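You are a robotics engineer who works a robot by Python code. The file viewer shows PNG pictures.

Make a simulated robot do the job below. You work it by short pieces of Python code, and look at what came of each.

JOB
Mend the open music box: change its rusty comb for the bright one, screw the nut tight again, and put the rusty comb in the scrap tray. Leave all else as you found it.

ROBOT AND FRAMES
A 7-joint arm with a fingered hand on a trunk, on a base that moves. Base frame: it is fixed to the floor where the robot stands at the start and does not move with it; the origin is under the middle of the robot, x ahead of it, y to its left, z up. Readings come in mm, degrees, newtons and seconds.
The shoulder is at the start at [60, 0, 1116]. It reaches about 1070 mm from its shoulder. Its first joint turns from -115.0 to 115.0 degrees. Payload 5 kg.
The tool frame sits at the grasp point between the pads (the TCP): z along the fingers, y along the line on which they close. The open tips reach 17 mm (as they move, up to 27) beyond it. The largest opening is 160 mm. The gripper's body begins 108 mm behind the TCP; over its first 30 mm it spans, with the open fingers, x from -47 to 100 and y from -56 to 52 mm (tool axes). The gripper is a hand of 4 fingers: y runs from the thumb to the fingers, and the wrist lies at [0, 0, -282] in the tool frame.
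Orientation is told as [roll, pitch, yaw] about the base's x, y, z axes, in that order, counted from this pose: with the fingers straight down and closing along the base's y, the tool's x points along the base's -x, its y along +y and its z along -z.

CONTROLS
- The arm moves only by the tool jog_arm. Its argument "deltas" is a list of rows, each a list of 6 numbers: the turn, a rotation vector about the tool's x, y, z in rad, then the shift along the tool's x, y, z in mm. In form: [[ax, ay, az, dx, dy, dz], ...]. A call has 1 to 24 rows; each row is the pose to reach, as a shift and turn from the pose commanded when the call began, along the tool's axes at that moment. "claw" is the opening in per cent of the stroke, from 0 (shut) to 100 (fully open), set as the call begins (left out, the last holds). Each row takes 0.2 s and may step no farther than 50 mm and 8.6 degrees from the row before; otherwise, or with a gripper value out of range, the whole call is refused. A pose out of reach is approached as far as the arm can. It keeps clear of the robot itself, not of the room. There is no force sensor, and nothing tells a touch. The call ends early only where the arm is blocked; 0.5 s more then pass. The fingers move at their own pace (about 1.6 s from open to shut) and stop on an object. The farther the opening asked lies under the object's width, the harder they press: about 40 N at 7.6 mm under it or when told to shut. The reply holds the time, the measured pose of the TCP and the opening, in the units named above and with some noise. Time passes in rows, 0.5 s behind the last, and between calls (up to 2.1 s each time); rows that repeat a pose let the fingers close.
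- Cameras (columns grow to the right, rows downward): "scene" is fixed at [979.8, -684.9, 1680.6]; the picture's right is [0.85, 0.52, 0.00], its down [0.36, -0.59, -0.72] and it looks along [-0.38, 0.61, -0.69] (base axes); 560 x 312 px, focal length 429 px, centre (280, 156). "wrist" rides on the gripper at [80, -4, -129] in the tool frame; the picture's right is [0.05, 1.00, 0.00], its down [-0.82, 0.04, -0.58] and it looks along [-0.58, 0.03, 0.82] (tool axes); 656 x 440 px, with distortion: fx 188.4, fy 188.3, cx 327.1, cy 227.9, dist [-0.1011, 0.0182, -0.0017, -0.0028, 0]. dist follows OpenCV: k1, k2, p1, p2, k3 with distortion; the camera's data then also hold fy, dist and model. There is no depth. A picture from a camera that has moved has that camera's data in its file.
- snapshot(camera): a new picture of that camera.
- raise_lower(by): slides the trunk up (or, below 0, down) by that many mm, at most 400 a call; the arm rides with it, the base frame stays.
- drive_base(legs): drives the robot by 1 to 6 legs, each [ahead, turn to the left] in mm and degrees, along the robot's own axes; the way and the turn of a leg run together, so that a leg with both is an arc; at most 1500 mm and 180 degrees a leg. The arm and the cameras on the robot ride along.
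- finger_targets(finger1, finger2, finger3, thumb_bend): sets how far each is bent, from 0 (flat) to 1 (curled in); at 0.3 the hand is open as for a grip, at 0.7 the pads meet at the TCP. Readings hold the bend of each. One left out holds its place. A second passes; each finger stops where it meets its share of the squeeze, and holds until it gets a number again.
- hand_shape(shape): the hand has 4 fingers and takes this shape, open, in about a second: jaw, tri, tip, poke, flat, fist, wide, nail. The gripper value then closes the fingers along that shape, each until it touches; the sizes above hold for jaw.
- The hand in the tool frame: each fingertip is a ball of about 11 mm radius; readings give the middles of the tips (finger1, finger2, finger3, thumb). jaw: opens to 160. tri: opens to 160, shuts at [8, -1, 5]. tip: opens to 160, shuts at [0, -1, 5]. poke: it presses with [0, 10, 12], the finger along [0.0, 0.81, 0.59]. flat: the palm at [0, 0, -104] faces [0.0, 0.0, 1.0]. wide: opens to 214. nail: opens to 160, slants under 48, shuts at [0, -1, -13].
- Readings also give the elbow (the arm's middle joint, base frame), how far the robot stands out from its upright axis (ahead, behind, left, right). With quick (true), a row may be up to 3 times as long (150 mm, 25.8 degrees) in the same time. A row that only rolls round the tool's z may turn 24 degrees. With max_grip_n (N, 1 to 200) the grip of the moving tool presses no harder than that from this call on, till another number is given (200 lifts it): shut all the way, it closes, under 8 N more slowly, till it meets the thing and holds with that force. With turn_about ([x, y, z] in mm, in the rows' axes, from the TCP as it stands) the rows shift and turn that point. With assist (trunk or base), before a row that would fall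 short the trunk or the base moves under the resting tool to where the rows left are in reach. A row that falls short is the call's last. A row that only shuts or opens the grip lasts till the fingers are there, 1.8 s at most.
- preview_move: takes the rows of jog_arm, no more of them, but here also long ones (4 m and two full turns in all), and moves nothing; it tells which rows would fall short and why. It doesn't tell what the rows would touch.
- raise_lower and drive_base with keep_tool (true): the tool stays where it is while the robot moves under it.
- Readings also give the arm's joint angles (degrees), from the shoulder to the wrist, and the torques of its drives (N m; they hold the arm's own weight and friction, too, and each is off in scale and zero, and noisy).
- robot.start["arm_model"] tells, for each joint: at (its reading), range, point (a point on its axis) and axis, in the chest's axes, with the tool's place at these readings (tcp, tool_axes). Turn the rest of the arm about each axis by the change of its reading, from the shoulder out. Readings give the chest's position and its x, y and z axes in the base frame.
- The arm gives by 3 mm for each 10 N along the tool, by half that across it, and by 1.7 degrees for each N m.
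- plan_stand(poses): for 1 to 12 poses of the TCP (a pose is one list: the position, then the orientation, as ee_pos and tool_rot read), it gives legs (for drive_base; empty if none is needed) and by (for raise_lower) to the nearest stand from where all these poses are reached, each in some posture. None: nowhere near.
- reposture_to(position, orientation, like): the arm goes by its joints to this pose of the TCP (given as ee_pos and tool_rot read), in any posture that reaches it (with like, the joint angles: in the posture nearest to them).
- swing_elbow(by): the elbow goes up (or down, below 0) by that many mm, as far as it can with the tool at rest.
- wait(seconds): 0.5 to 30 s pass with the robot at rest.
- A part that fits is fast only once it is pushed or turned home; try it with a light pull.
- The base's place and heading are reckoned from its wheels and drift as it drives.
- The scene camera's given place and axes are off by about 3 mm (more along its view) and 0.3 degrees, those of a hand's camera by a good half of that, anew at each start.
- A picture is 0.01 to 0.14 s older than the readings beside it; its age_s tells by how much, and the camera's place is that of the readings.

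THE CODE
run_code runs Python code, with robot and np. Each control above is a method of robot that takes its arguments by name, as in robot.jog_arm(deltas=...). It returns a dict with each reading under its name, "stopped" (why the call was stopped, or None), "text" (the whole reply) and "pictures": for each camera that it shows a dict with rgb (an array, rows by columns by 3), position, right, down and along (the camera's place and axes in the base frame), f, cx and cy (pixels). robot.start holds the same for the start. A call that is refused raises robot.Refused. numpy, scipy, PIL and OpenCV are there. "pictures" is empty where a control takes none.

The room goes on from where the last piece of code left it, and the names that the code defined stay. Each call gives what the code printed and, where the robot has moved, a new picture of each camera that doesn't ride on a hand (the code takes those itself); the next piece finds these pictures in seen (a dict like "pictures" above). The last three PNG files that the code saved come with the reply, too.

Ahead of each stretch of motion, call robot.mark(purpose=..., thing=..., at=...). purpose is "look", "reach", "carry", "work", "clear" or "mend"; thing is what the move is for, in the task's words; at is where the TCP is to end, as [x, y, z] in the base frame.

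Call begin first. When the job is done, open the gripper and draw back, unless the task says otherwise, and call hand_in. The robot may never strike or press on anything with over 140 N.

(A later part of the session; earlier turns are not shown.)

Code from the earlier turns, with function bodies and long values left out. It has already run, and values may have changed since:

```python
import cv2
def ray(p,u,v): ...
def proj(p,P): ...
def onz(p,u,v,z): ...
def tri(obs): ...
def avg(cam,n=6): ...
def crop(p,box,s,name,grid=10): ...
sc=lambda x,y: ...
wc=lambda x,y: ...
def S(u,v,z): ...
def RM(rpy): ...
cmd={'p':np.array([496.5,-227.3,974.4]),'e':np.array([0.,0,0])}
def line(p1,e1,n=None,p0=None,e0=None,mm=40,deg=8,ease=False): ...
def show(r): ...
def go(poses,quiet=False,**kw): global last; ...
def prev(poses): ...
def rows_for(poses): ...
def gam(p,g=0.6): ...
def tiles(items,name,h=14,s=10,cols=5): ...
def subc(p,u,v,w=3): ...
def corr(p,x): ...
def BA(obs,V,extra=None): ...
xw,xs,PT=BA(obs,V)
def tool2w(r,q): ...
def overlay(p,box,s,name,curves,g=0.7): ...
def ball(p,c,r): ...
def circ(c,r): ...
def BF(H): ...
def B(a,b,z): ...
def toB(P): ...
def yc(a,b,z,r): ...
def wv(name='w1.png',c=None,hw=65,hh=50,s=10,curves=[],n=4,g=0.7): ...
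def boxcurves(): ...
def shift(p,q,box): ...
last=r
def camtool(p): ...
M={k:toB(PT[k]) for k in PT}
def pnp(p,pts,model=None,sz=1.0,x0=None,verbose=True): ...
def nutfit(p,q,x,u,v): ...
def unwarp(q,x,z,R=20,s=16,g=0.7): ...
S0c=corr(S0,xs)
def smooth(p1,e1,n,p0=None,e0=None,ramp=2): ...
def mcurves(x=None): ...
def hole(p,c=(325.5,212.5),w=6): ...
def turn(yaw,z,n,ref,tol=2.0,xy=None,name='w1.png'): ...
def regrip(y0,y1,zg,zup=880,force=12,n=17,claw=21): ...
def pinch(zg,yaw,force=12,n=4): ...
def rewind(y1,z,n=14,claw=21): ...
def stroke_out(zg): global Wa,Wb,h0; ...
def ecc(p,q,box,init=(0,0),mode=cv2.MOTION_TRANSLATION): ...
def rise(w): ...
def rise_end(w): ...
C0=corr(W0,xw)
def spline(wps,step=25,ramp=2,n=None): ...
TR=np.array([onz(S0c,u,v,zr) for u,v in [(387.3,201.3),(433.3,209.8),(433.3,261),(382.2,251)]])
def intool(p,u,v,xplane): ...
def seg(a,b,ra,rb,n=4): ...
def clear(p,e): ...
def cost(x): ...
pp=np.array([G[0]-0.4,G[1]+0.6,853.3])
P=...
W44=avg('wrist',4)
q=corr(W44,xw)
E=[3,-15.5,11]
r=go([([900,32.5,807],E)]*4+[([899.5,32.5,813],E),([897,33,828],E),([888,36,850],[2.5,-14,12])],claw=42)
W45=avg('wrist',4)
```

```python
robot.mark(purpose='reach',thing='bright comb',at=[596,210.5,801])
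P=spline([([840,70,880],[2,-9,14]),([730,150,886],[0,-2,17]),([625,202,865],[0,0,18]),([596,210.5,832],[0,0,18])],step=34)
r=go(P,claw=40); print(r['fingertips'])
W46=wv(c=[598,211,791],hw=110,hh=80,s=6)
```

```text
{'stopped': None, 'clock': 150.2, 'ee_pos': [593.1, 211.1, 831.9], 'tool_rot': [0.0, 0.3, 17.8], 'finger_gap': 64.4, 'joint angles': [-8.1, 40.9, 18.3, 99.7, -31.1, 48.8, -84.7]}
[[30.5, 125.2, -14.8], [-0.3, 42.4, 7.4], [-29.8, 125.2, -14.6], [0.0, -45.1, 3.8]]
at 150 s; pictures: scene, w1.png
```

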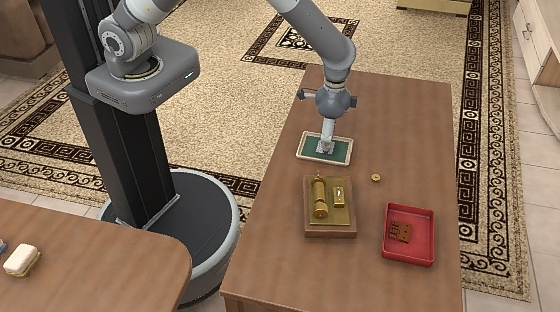

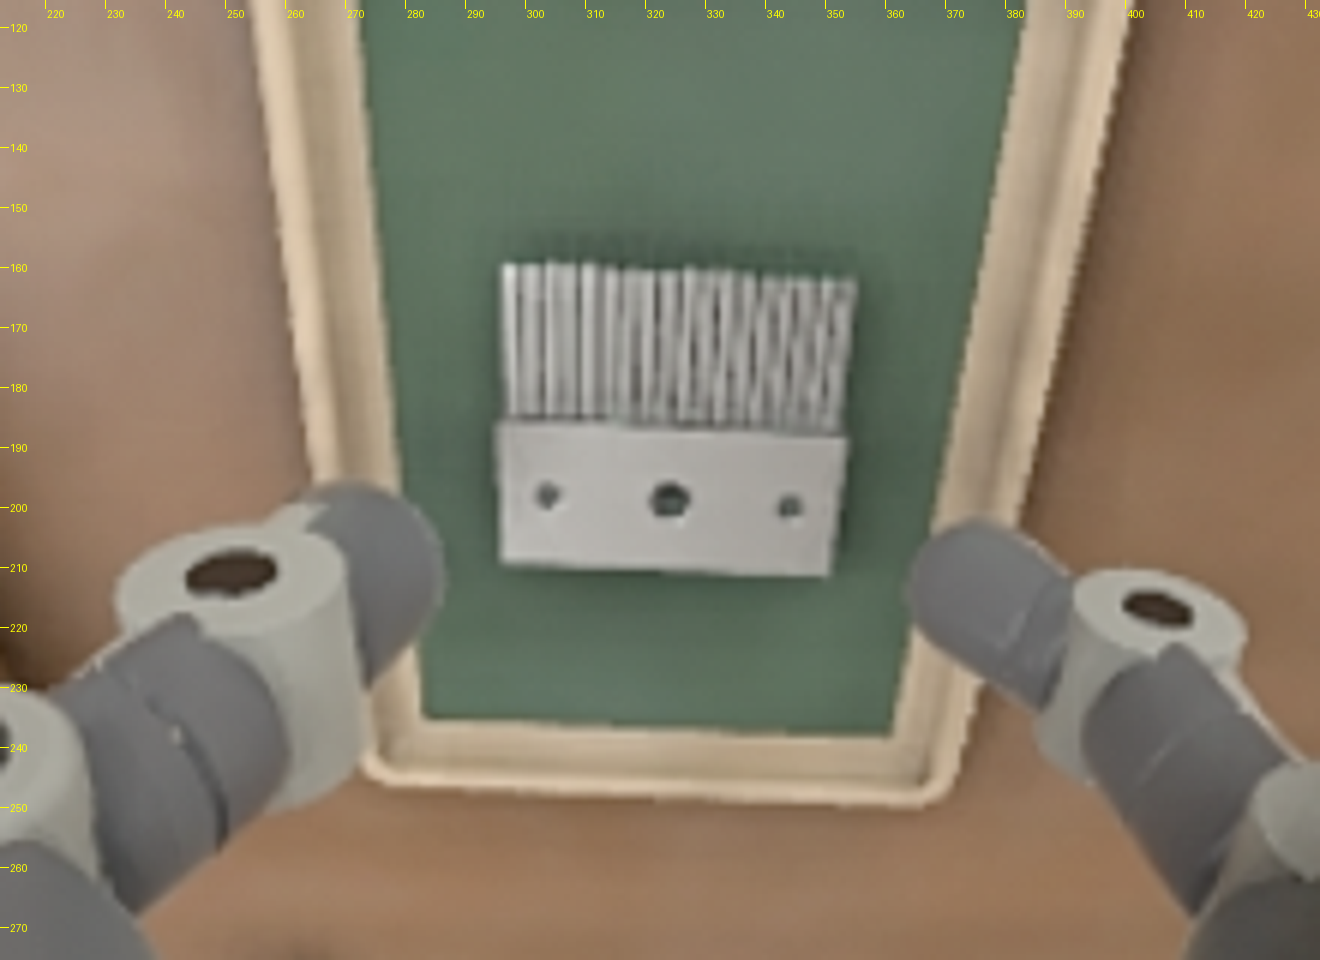

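```python
MC=dict(M); MC.update(h=np.array([0,0,848.4]),hA=np.array([0,19.8,848.4]),hB=np.array([0,-19.8,848.4]))
MC={k:v-np.array([0,0,848.4-792]) for k,v in MC.items()}
q,xc=pnp(W46,dict(c3=(295,185.6),c4=(353.8,188.3),c2=(296,209.2),c1=(350.8,211.6),h=(324,198.6),hB=(303.7,197.9),hA=(344.1,199.8)),model=MC,sz=3,x0=[598,211,0,18])
def toC(P): return BF(xc[3]).T@(P-np.array([xc[0],xc[1],0]))
for z in (783,785): print([toC(onz(q,u,v,z)) for u,v in [(282.7,235),(361,238.2),(278.5,190),(370.5,190)]])
print('rim',toC(tri([(q,372.5,249),(S0c,352.3,138.5),(C0,535,238.3)])[0]),toC(tri([(q,272.5,245.5),(S0c,348.5,164.5)])[0]))
print('felt',toC(tri([(q,361,238.2),(S0c,348.7,141.5),(C0,530,233.5)])[0]))
for z in (788,792): print([toC(onz(q,u,v,z)) for u,v in [(264,190),(267.5,190),(381,190),(384.5,190)]])
print(toC(np.array(last['ee_pos'])))
```

```text
pnp [598.97 211.82   2.81  18.02] [ 0.  -0.3 -0.  -0.3  0.2  0.  -0.2 -0.  -0.   0.3  0.   0.1  0.   0.1]
[array([ 55.81, -47.41, 783.  ]), array([ 55.96,  46.84, 783.  ]), array([ -2.11, -46.82, 783.  ]), array([ -6.83,  47.19, 783.  ])]
[array([ 54.26, -46.89, 785.  ]), array([ 54.41,  46.31, 785.  ]), array([ -3.01, -46.3 , 785.  ]), array([ -7.68,  46.65, 785.  ])]
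rim [ 66.41  59.56 789.4 ] [ 67.88 -59.75 789.1 ]
felt [ 55.4   47.05 783.2 ]
[array([ -3.8 , -60.15, 788.  ]), array([ -3.93, -56.6 , 788.  ]), array([ -9.61,  56.44, 788.  ]), array([ -9.83,  59.99, 788.  ])]
[array([ -5.62, -58.78, 792.  ]), array([ -5.75, -55.32, 792.  ]), array([-11.29,  55.12, 792.  ]), array([-11.51,  58.59, 792.  ])]
[ -5.8    1.13 831.9 ]
at 150 s; pictures: none, as the robot has not moved
```

```python
HC=18.0
GC=np.array([xc[0],xc[1],0])+BF(HC)@np.array([-2.5,0,804])
err=np.array(last['ee_pos'])-cmd['p']; print(err)
pp=GC-0.6*err
r=go(smooth(pp,[0,0,HC+0.1],4,ramp=1),claw=38.5); print(r['fingertips'],r['joint torques'],toC(np.array(r['ee_pos'])))
W47=wv(c=[598,211,792],hw=85,hh=60,s=8)
```

```text
[-2.9  0.6 -0.1]
{'stopped': None, 'clock': 151.4, 'ee_pos': [596.9, 210.9, 802.1], 'tool_rot': [0.0, 0.2, 17.8], 'finger_gap': 61.9, 'joint angles': [-8.6, 44.0, 17.4, 99.0, -31.4, 45.9, -83.2]}
[[30.5, 125.2, -14.8], [-0.1, 41.2, 6.1], [-30.4, 124.0, -14.1], [0.1, -42.7, 5.0]] [1.3, -28.86, 5.43, -10.61, 0.03, -0.17, 0.42] [ -2.25  -0.24 802.1 ]
at 151 s; pictures: scene, w1.png
```

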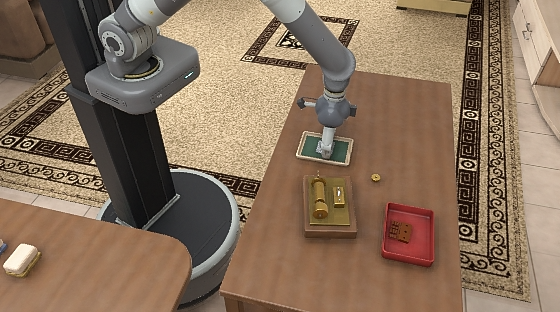

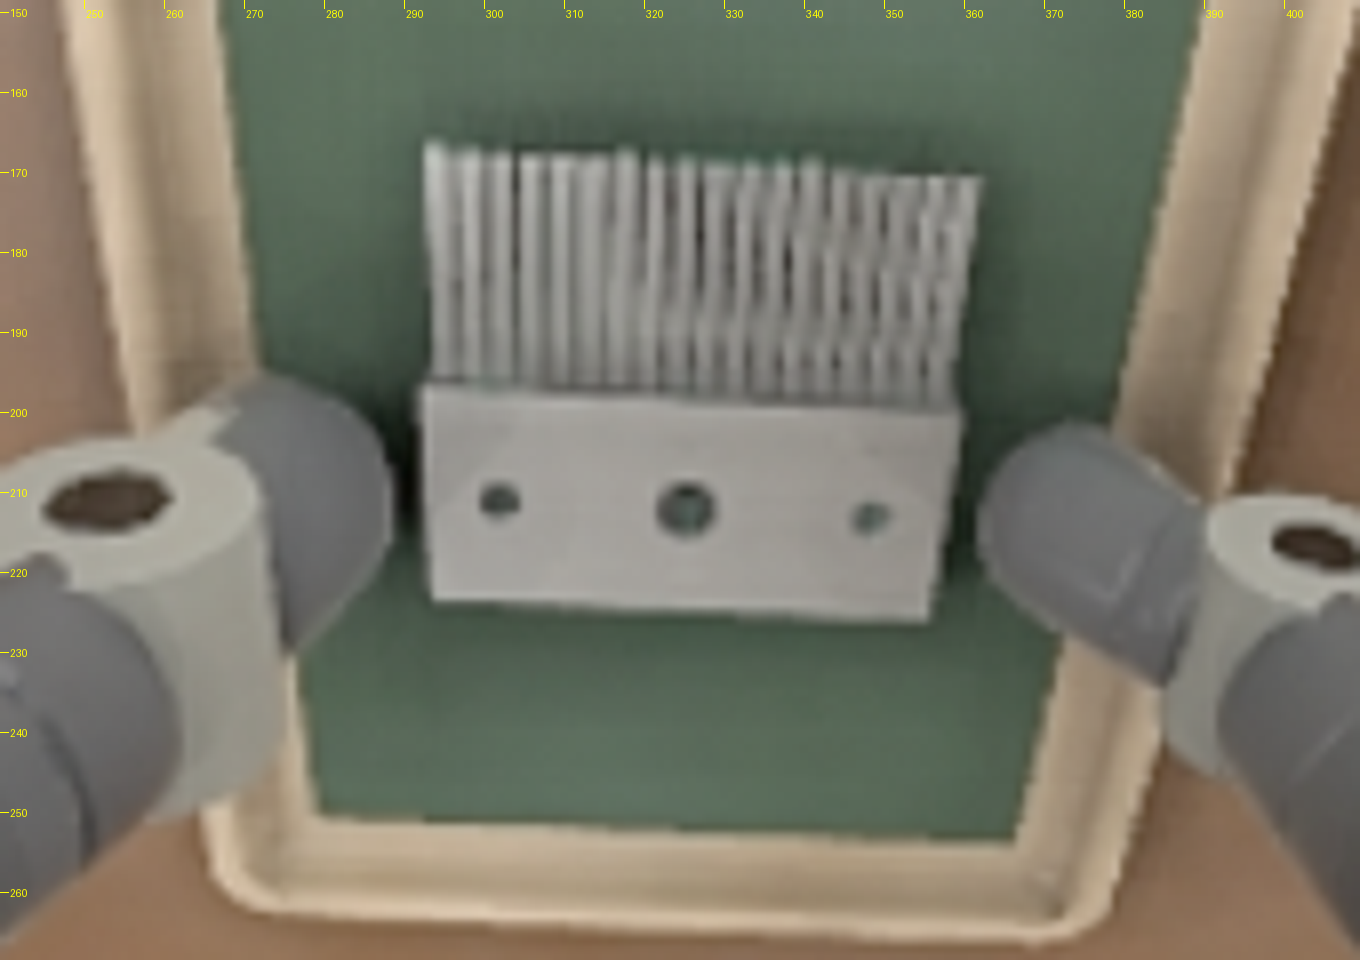

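```python
pp=cmd['p']+np.array([0,0,-2.0])
r=go([(pp,[0,0,HC+0.1])]*5,claw=0,max_grip_n=11); print(r['bend'],r['fingertips'],r['joint torques'])
W48=wv('w0.png',c=[598,211,792],hw=85,hh=60,s=8)
robot.mark(purpose='carry',thing='bright comb',at=list(B(-2.5,0,856)))
r=go([(pp+[0,0,z],[0,0,HC+0.1]) for z in (2,5,9,14)]); print(r['bend'],r['fingertips'],r['joint torques'])
W49=wv(c=[598,211,804],hw=85,hh=60,s=8)
```

```text
{'stopped': None, 'clock': 152.9, 'ee_pos': [596.8, 210.9, 803.4], 'tool_rot': [0.1, 0.1, 17.7], 'finger_gap': 51.1, 'joint angles': [-8.6, 44.1, 17.5, 99.0, -31.4, 45.8, -83.2]}
[0.07, 0.58, 0.06, 0.57] [[30.3, 117.1, -10.0], [-0.2, 35.4, 6.2], [-30.1, 119.9, -10.0], [-0.2, -39.0, 3.7]] [0.84, -26.72, 4.67, -9.94, -0.12, -0.1, 0.47]
{'stopped': None, 'clock': 154.9, 'ee_pos': [597.9, 211.3, 814.9], 'tool_rot': [-0.1, 0.3, 17.9], 'finger_gap': 11.5, 'joint angles': [-8.3, 43.0, 17.8, 98.9, -31.4, 47.4, -84.0]}
[0.01, 0.68, 0.02, 0.66] [[29.7, 124.9, -15.3], [0.6, 14.7, 6.6], [-30.4, 123.5, -14.6], [-0.7, -19.1, 4.3]] [0.75, -28.9, 5.42, -11.11, 0.01, -0.11, 0.43]
at 155 s; pictures: scene, w0.png, w1.png
```

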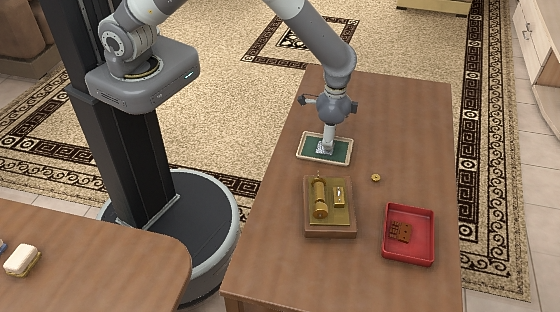

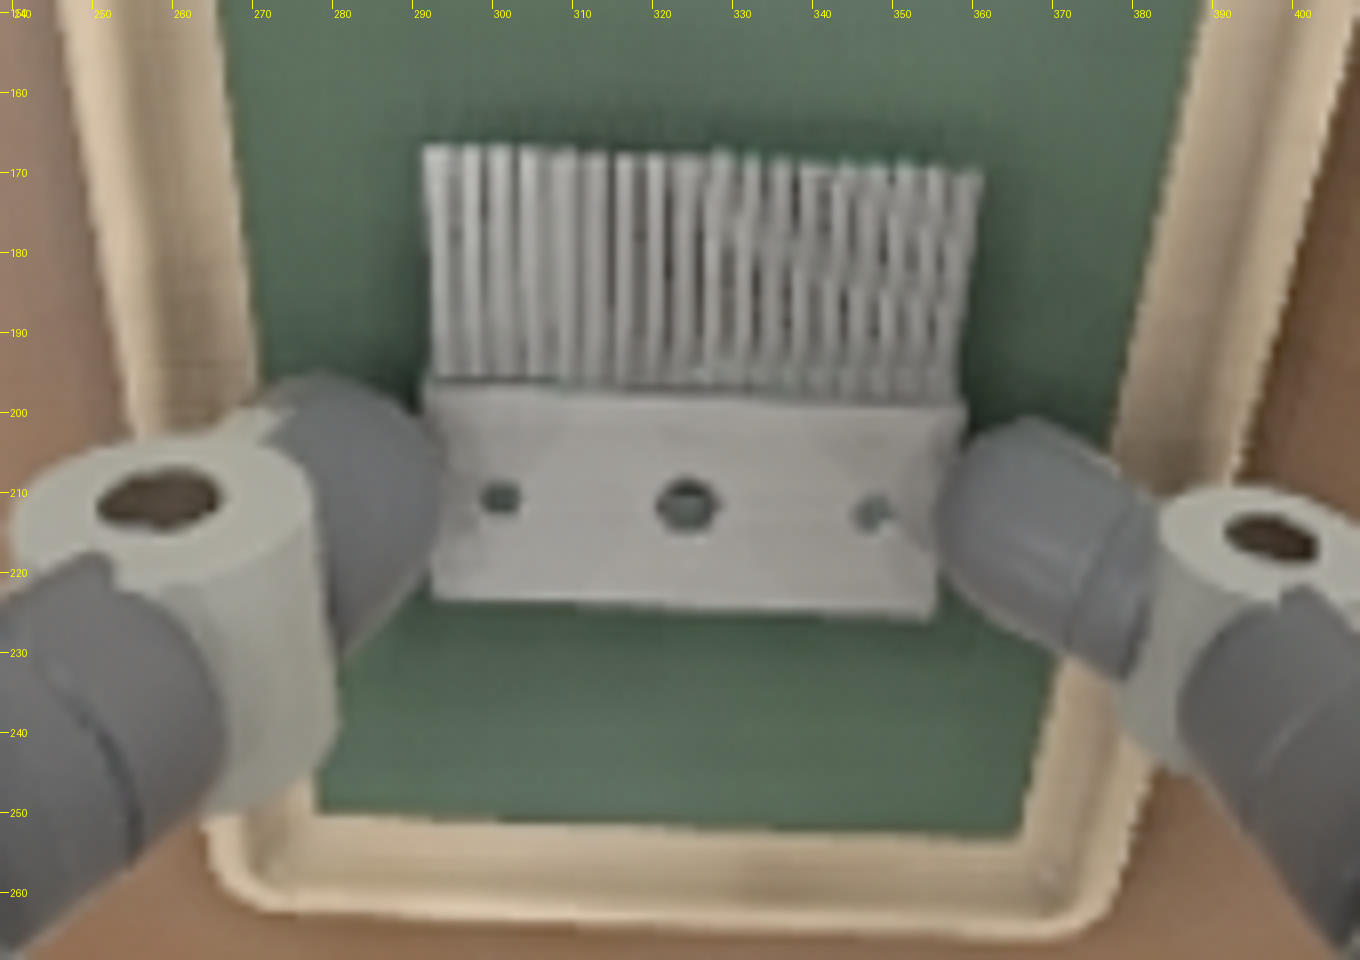

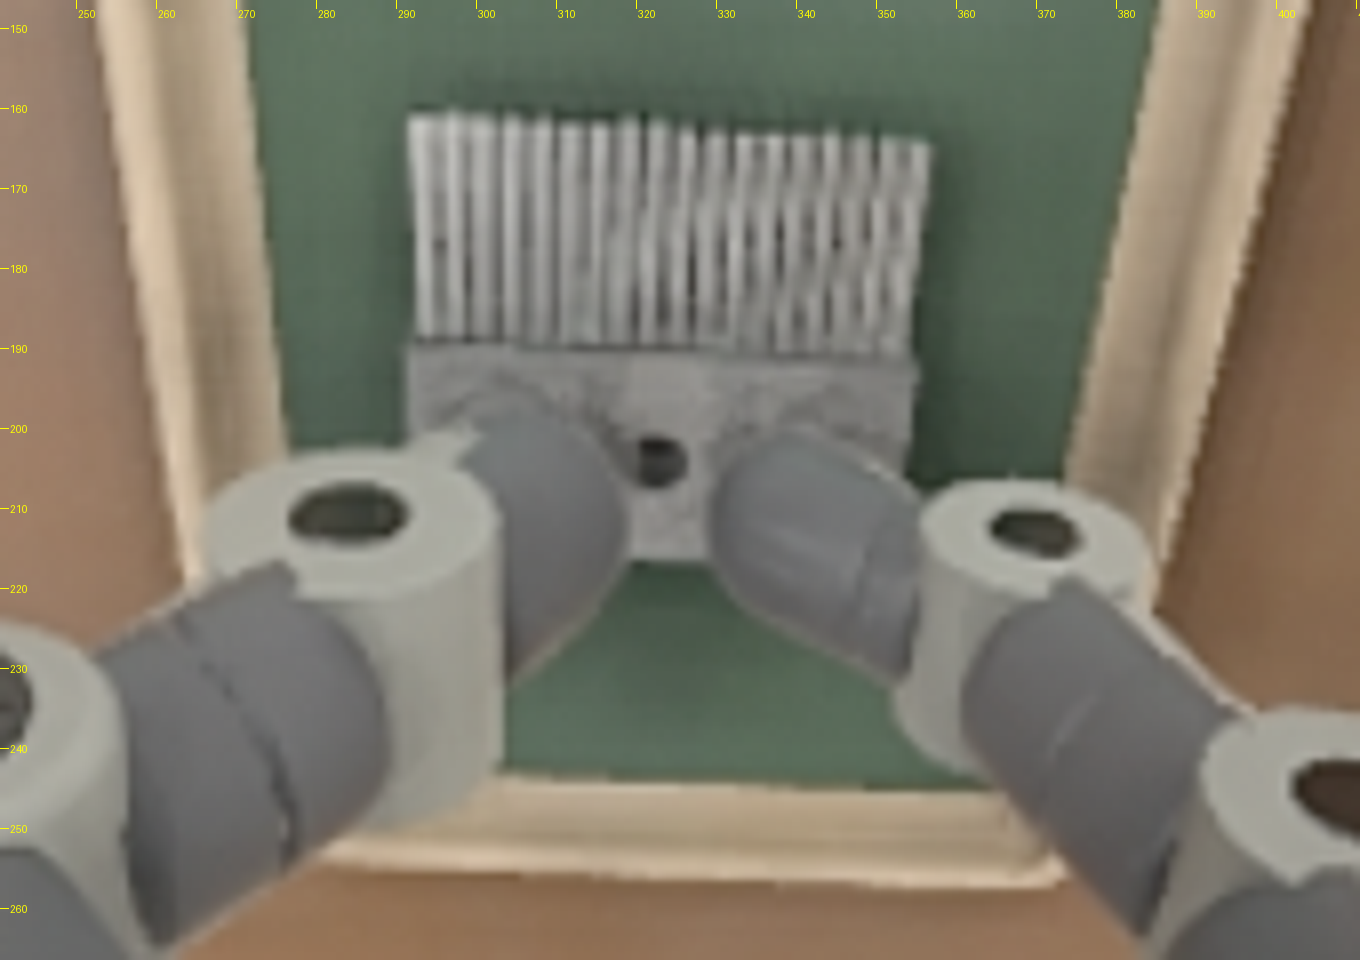

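```python
q,xc2=pnp(W49,dict(c3=(291,189.5),c4=(355.5,192),h=(323,204.3)),model={k:v+[0,0,2] for k,v in MC.items()},sz=1,x0=[598,211,0,18])
q,xc1=pnp(W48,dict(c3=(291.3,196.5),c4=(359.3,199.2),c2=(292.6,223.3),c1=(355.5,225.8),h=(324.5,211.6),hB=(301,210.7),hA=(347.6,212.4)),model={k:v+[0,0,2] for k,v in MC.items()},sz=5,x0=[598,211,0,18])
robot.mark(purpose='mend',thing='bright comb',at=[596.6,210.3,800])
cx=np.array([xc2[0],xc2[1],0]); E=[2.3,0,18.0]
pp=cx+BF(18)@np.array([-2.5,0.6,0])
r=go([(pp+[0,0,816],[1,0,18]),(pp+[0,0,816],E),(pp+[0,0,815],E),(pp+[0,0,812],E)],claw=37.5); print(r['fingertips'])
W50=wv(c=[598,211,794],hw=85,hh=60,s=8)
```

```text
pnp [600.21 208.64   0.65  18.44] [ 0.1  0.1 -0.1  0.1 -0.  -0.2]
pnp [598.9  211.52  -0.26  18.14] [-0.5 -0.  -0.   0.1  0.1 -0.2 -0.3 -0.3  0.2  0.1  0.2  0.1  0.4  0.2]
{'stopped': None, 'clock': 156.5, 'ee_pos': [596.8, 209.2, 810.7], 'tool_rot': [2.2, 0.1, 17.7], 'finger_gap': 58.9, 'joint angles': [-5.9, 43.4, 19.4, 99.5, -29.7, 45.9, -85.8]}
[[29.7, 124.9, -15.3], [0.1, 39.3, 6.4], [-30.4, 123.5, -14.6], [0.1, -42.9, 4.7]]
at 156 s; pictures: scene, w1.png
```

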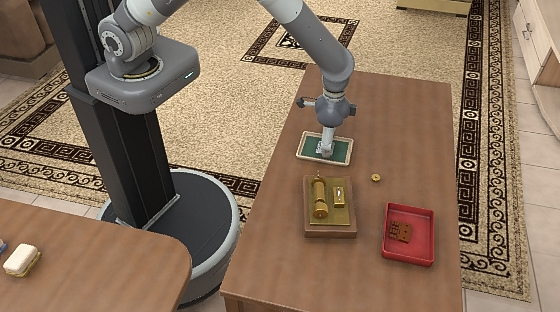

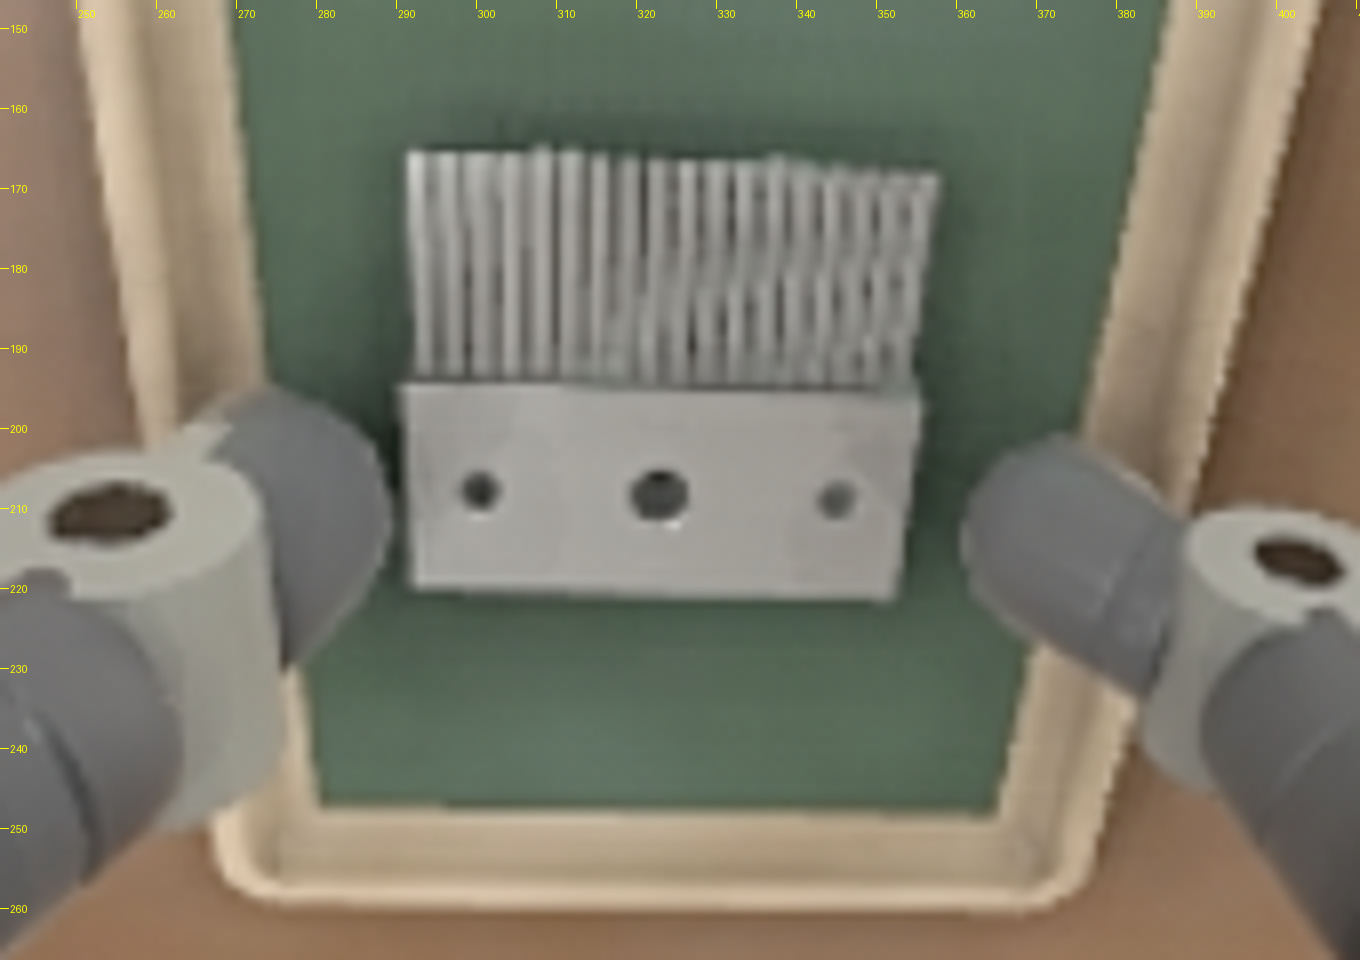

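```python
pp=pp+BF(18)@np.array([0,-1.7,0])
r=go([(pp+[0,0,z],E) for z in (809,804,800,797,795)]); print(r['fingertips'],r['joint torques'])
W51=wv(c=[598,211,794],hw=85,hh=60,s=8)
```

```text
{'stopped': None, 'clock': 157.8, 'ee_pos': [596.3, 207.8, 803.4], 'tool_rot': [0.9, -0.3, 17.6], 'finger_gap': 59.2, 'joint angles': [-7.4, 44.3, 18.0, 99.0, -30.8, 45.3, -84.0]}
[[29.7, 124.9, -15.3], [0.0, 40.7, 6.2], [-30.4, 123.5, -14.6], [-0.3, -41.0, 2.7]] [1.11, -19.44, 3.45, -6.97, -0.06, -0.97, 0.37]
at 158 s; pictures: scene, w1.png
```

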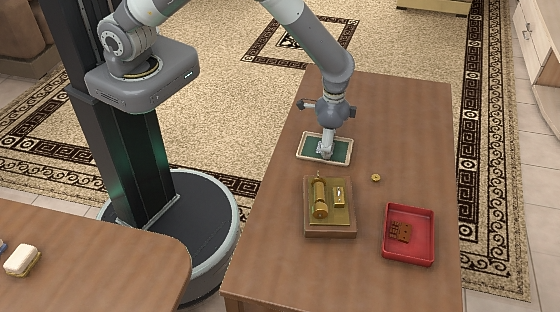

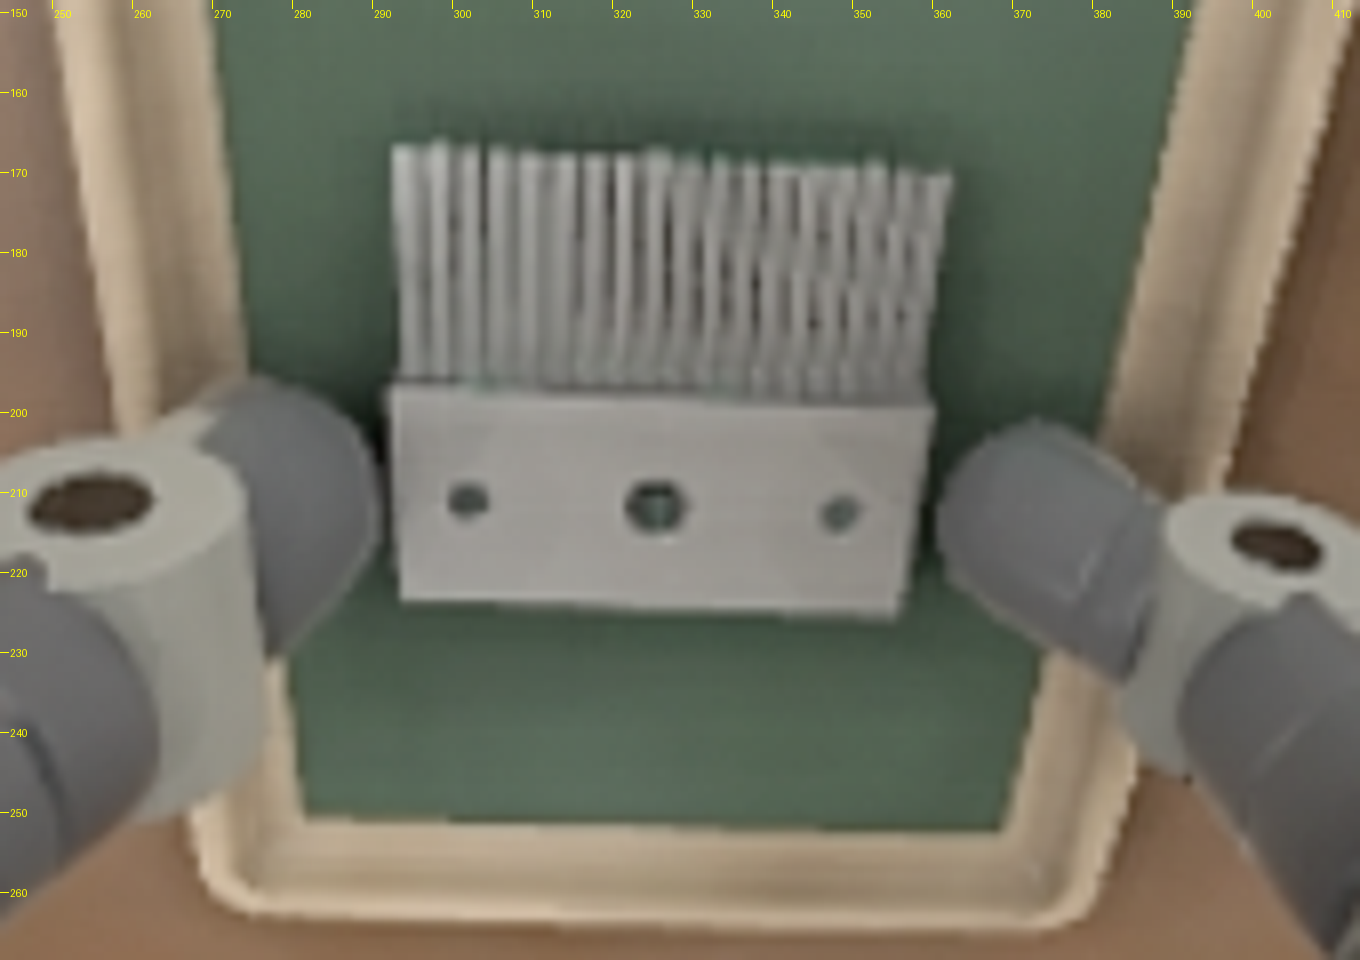

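```python
robot.mark(purpose='mend',thing='bright comb',at=[597.5,208.5,820])
r=go([(pp+[0,0,804],[1.2,0,18]),(pp+[0,0,812],[0,0,18]),(pp+[0,0,822],[0,0,18])])
r=robot.hand_shape(shape='nail'); print(r['fingertips'],r['bend'])
r=go([(pp+[0,0,z],[0,0,18]) for z in (822,822,821,820,819,818)],claw=38.5); print(r['fingertips'],r['bend'])
W52=wv(c=[598,211,806],hw=110,hh=75,s=6)
S3=avg('scene',6); crop(gam(S3),(295,85,365,175),12,'s0.png')
```

```text
{'stopped': None, 'clock': 158.8, 'ee_pos': [596.9, 206.1, 822.1], 'tool_rot': [0.1, 0.0, 17.9], 'finger_gap': 60.0, 'joint angles': [-7.6, 42.0, 18.2, 99.7, -31.2, 47.3, -84.6]}
[[29.7, 124.9, -15.3], [-0.6, 90.9, 8.1], [-30.4, 123.5, -14.6], [-0.1, -88.5, 5.7]] [0.01, 0.3, 0.02, 0.31]
{'stopped': None, 'clock': 163.4, 'ee_pos': [597.9, 206.7, 815.9], 'tool_rot': [0.1, 0.0, 17.9], 'finger_gap': 61.5, 'joint angles': [-7.7, 42.7, 18.1, 99.3, -31.3, 47.0, -84.5]}
[[29.7, 124.9, -15.3], [0.4, 41.0, -0.6], [-29.8, 120.6, -9.8], [-0.4, -43.9, -3.8]] [0.01, 0.56, 0.05, 0.42]
at 163 s; pictures: scene, w1.png, s0.png
```

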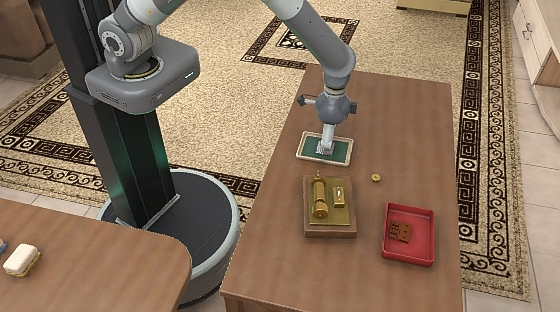

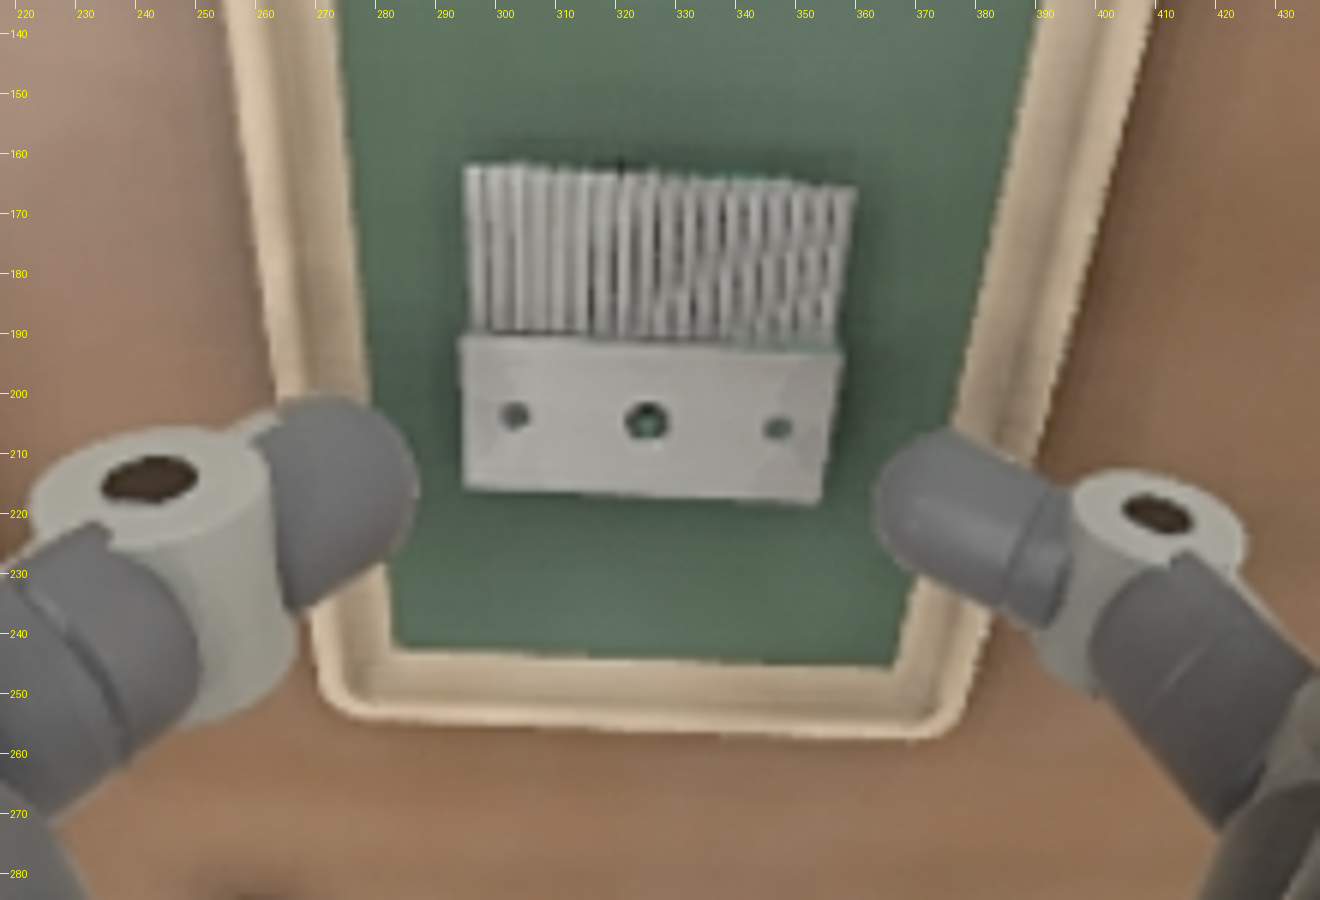

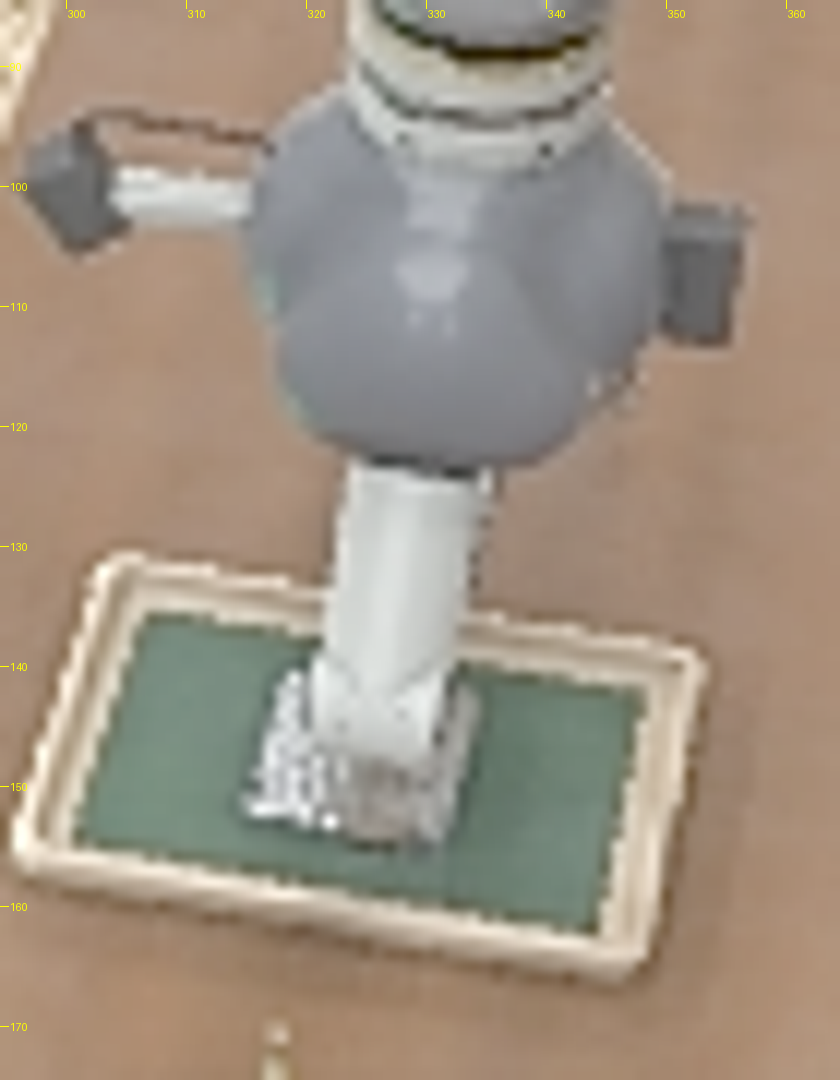

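```python
E=[0.8,0,18]
r=go([(pp+[0,0,z],E) for z in (810,803,798,795,793)]); print(r['fingertips'],r['joint torques'])
W53=wv(c=[598,209,794],hw=85,hh=60,s=8)
```

```text
{'stopped': None, 'clock': 164.9, 'ee_pos': [597.4, 207.0, 795.0], 'tool_rot': [0.1, 0.0, 17.9], 'finger_gap': 61.0, 'joint angles': [-8.2, 44.9, 17.3, 99.1, -31.5, 44.8, -83.2]}
[[29.7, 124.9, -15.3], [-0.5, 41.9, -2.3], [-30.1, 119.5, -8.0], [0.5, -41.7, -4.9]] [1.38, -24.49, 4.39, -8.73, -0.08, -0.4, 0.35]
at 165 s; pictures: scene, w1.png
```

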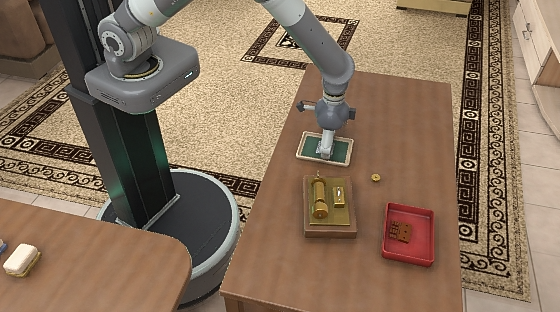

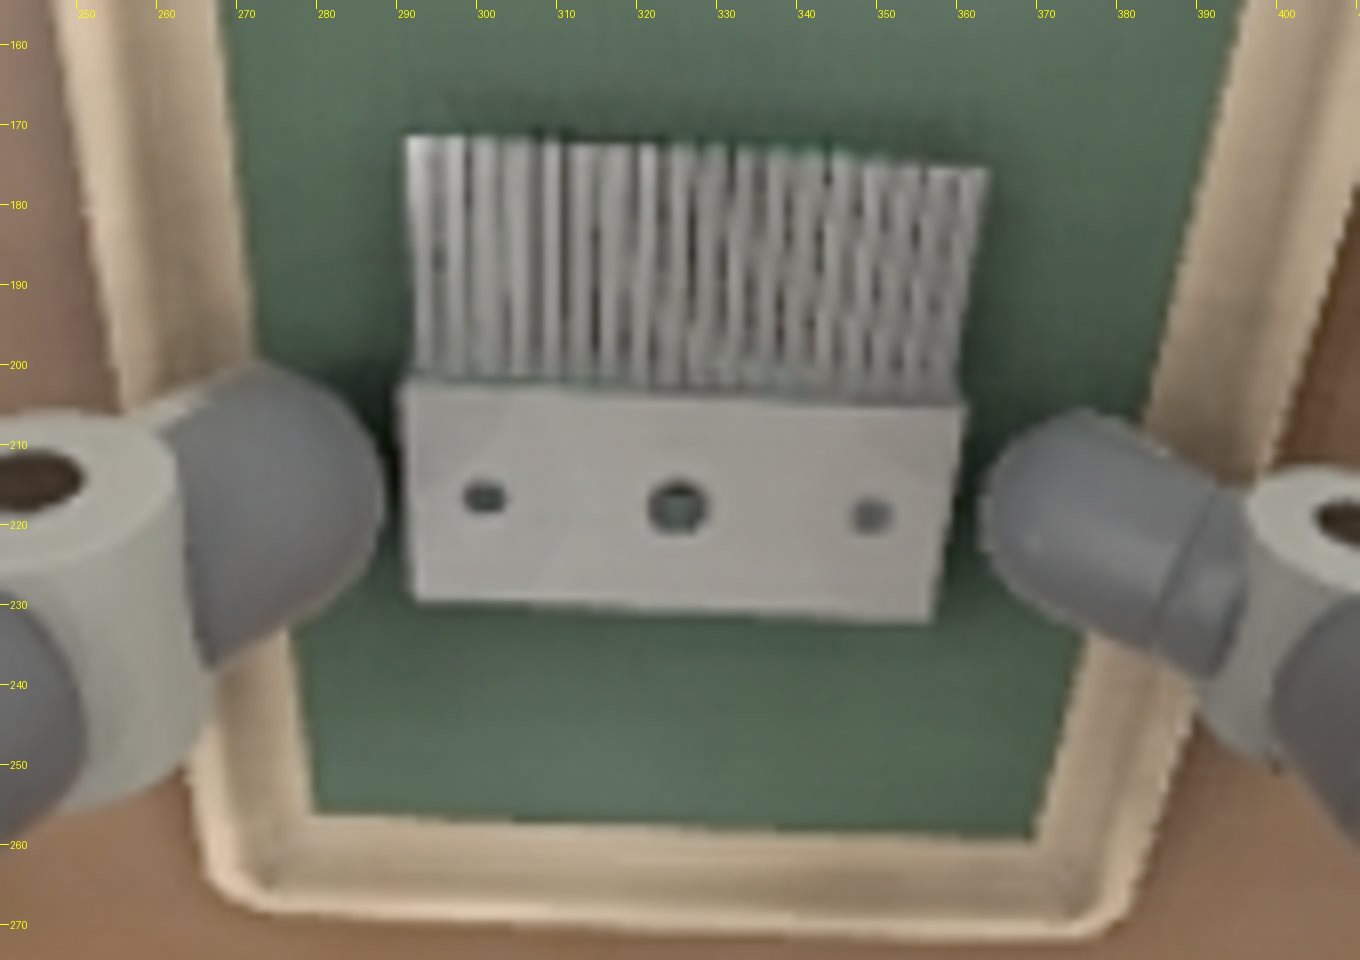

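```python
r=go([(pp+[0,0,z],E) for z in (792,790.5,789.5,789,789,789,789)],claw=0,max_grip_n=8); print(r['bend'],r['fingertips'],r['joint torques'])
W54=wv(c=[598,209,794],hw=85,hh=60,s=8)
```

```text
{'stopped': None, 'clock': 166.8, 'ee_pos': [596.0, 206.6, 789.2], 'tool_rot': [0.8, 0.1, 17.9], 'finger_gap': 47.8, 'joint angles': [-7.6, 45.5, 17.7, 99.2, -31.1, 44.1, -83.5]}
[0.16, 0.63, 0.14, 0.5] [[30.3, 108.1, -2.3], [-0.4, 33.8, -11.9], [-30.3, 110.5, -4.4], [-0.6, -38.3, -11.3]] [1.27, -27.0, 5.45, -9.49, 0.05, -0.16, 0.4]
at 167 s; pictures: scene, w1.png
```

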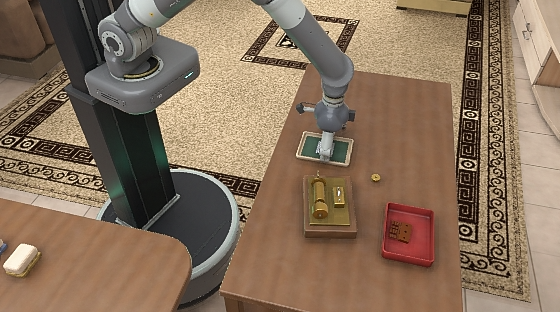

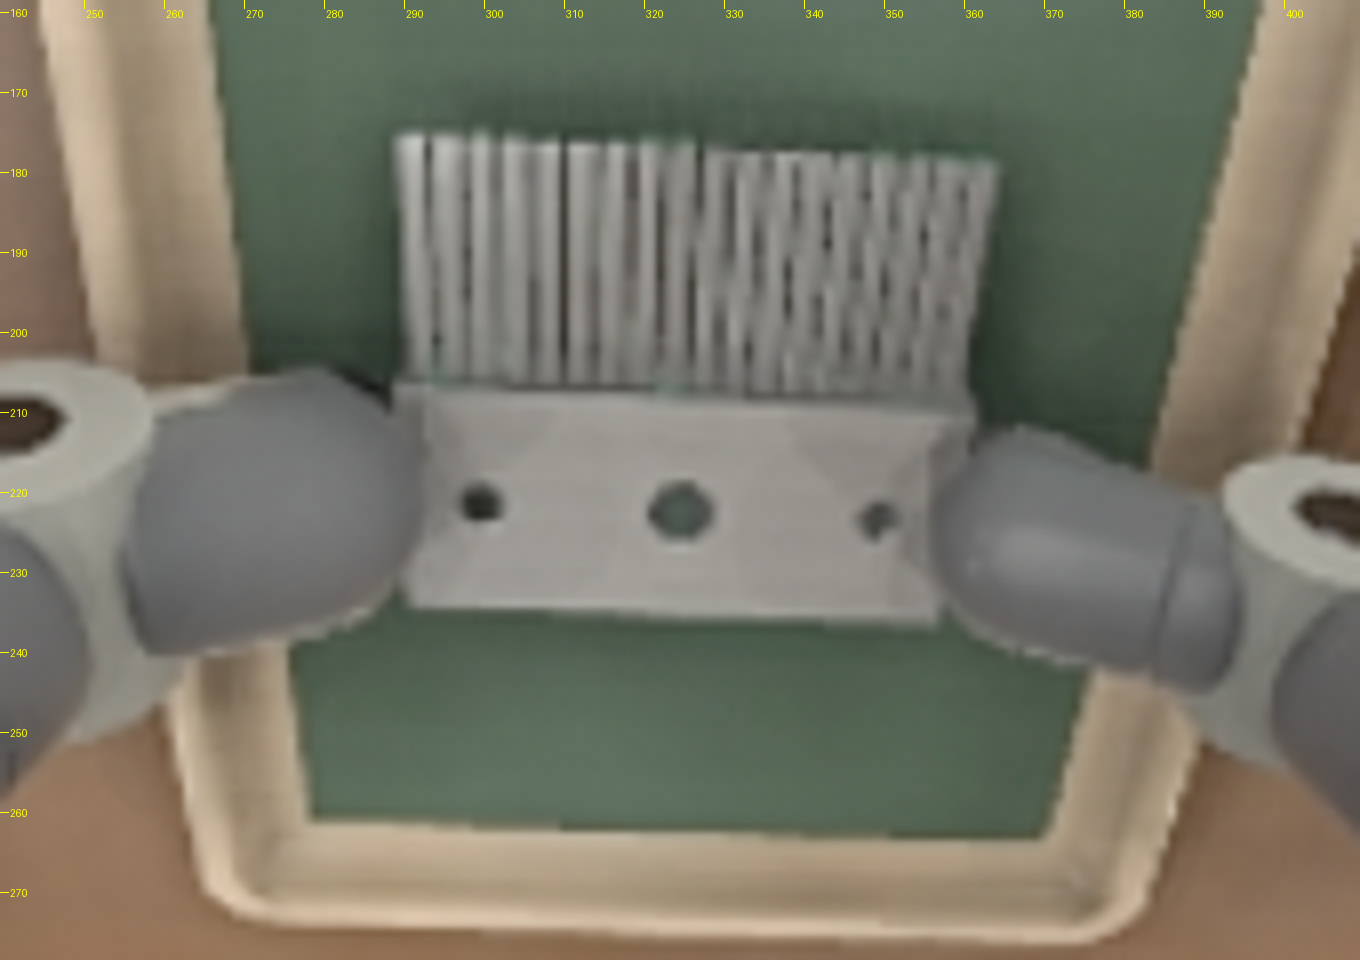

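```python
r=go([(pp+[0,0,z],E) for z in (791,794,798)]); print(r['bend'],r['fingertips'],r['joint torques'])
W55=wv(c=[598,209,800],hw=85,hh=60,s=8)
```

```text
{'stopped': None, 'clock': 167.9, 'ee_pos': [597.3, 207.0, 795.3], 'tool_rot': [0.7, 0.2, 17.9], 'finger_gap': 49.6, 'joint angles': [-7.5, 44.8, 17.9, 99.2, -31.2, 44.9, -83.9]}
[0.19, 0.63, 0.19, 0.47] [[30.1, 104.1, 0.2], [-0.6, 33.4, -10.3], [-30.9, 104.7, 0.2], [0.3, -36.2, -13.0]] [0.49, -29.49, 5.68, -10.78, 0.01, 0.03, 0.45]
at 168 s; pictures: scene, w1.png
```

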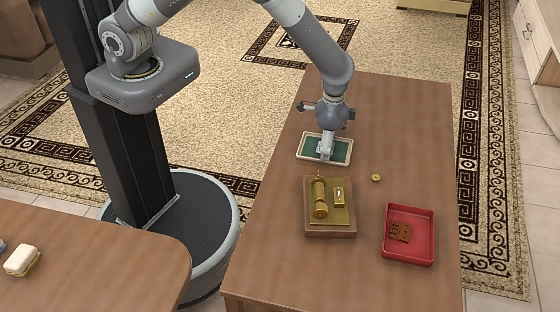

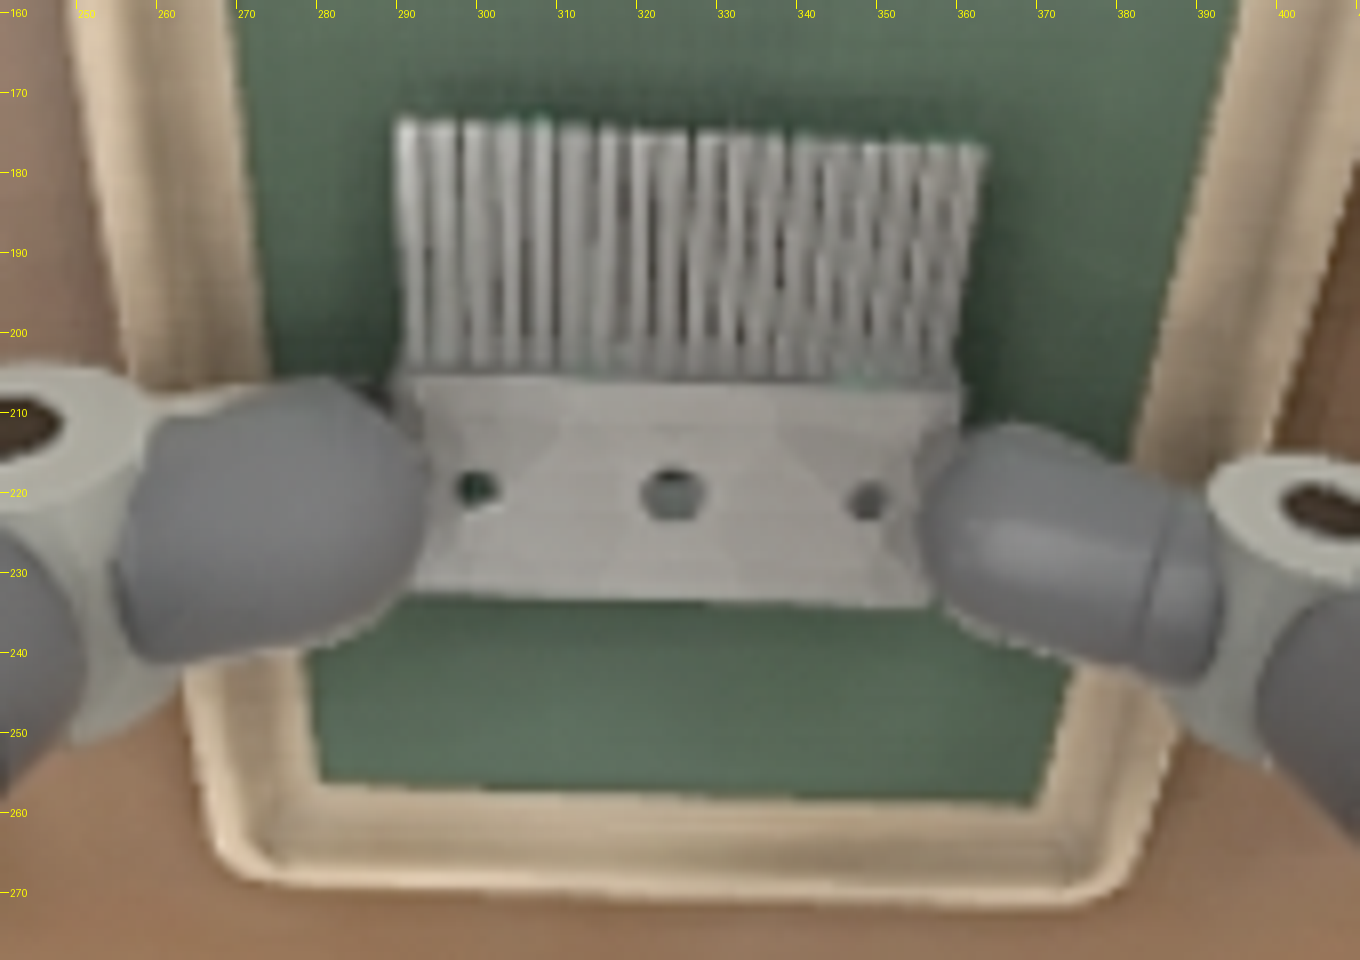

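```python
r=go([(pp+[0,0,z],E) for z in (801,804,804)]); print(r['bend'],r['fingertips'],r['joint torques'])
W56=wv(c=[598,209,806],hw=85,hh=60,s=8)
print(ecc(W55,W56,(296,168,356,238),mode=cv2.MOTION_AFFINE))
```

```text
{'stopped': None, 'clock': 168.8, 'ee_pos': [596.3, 207.2, 802.8], 'tool_rot': [0.7, 0.2, 17.9], 'finger_gap': 50.0, 'joint angles': [-7.4, 44.1, 18.1, 99.3, -31.1, 45.5, -84.1]}
[0.26, 0.62, 0.26, 0.46] [[30.1, 96.0, 3.8], [0.2, 32.9, -10.0], [-29.6, 94.7, 4.4], [0.3, -36.2, -13.0]] [0.65, -29.08, 5.6, -11.25, 0.0, -0.04, 0.39]
(0.963, array([ 0.3 , -0.02]))
at 169 s; pictures: scene, w1.png
```

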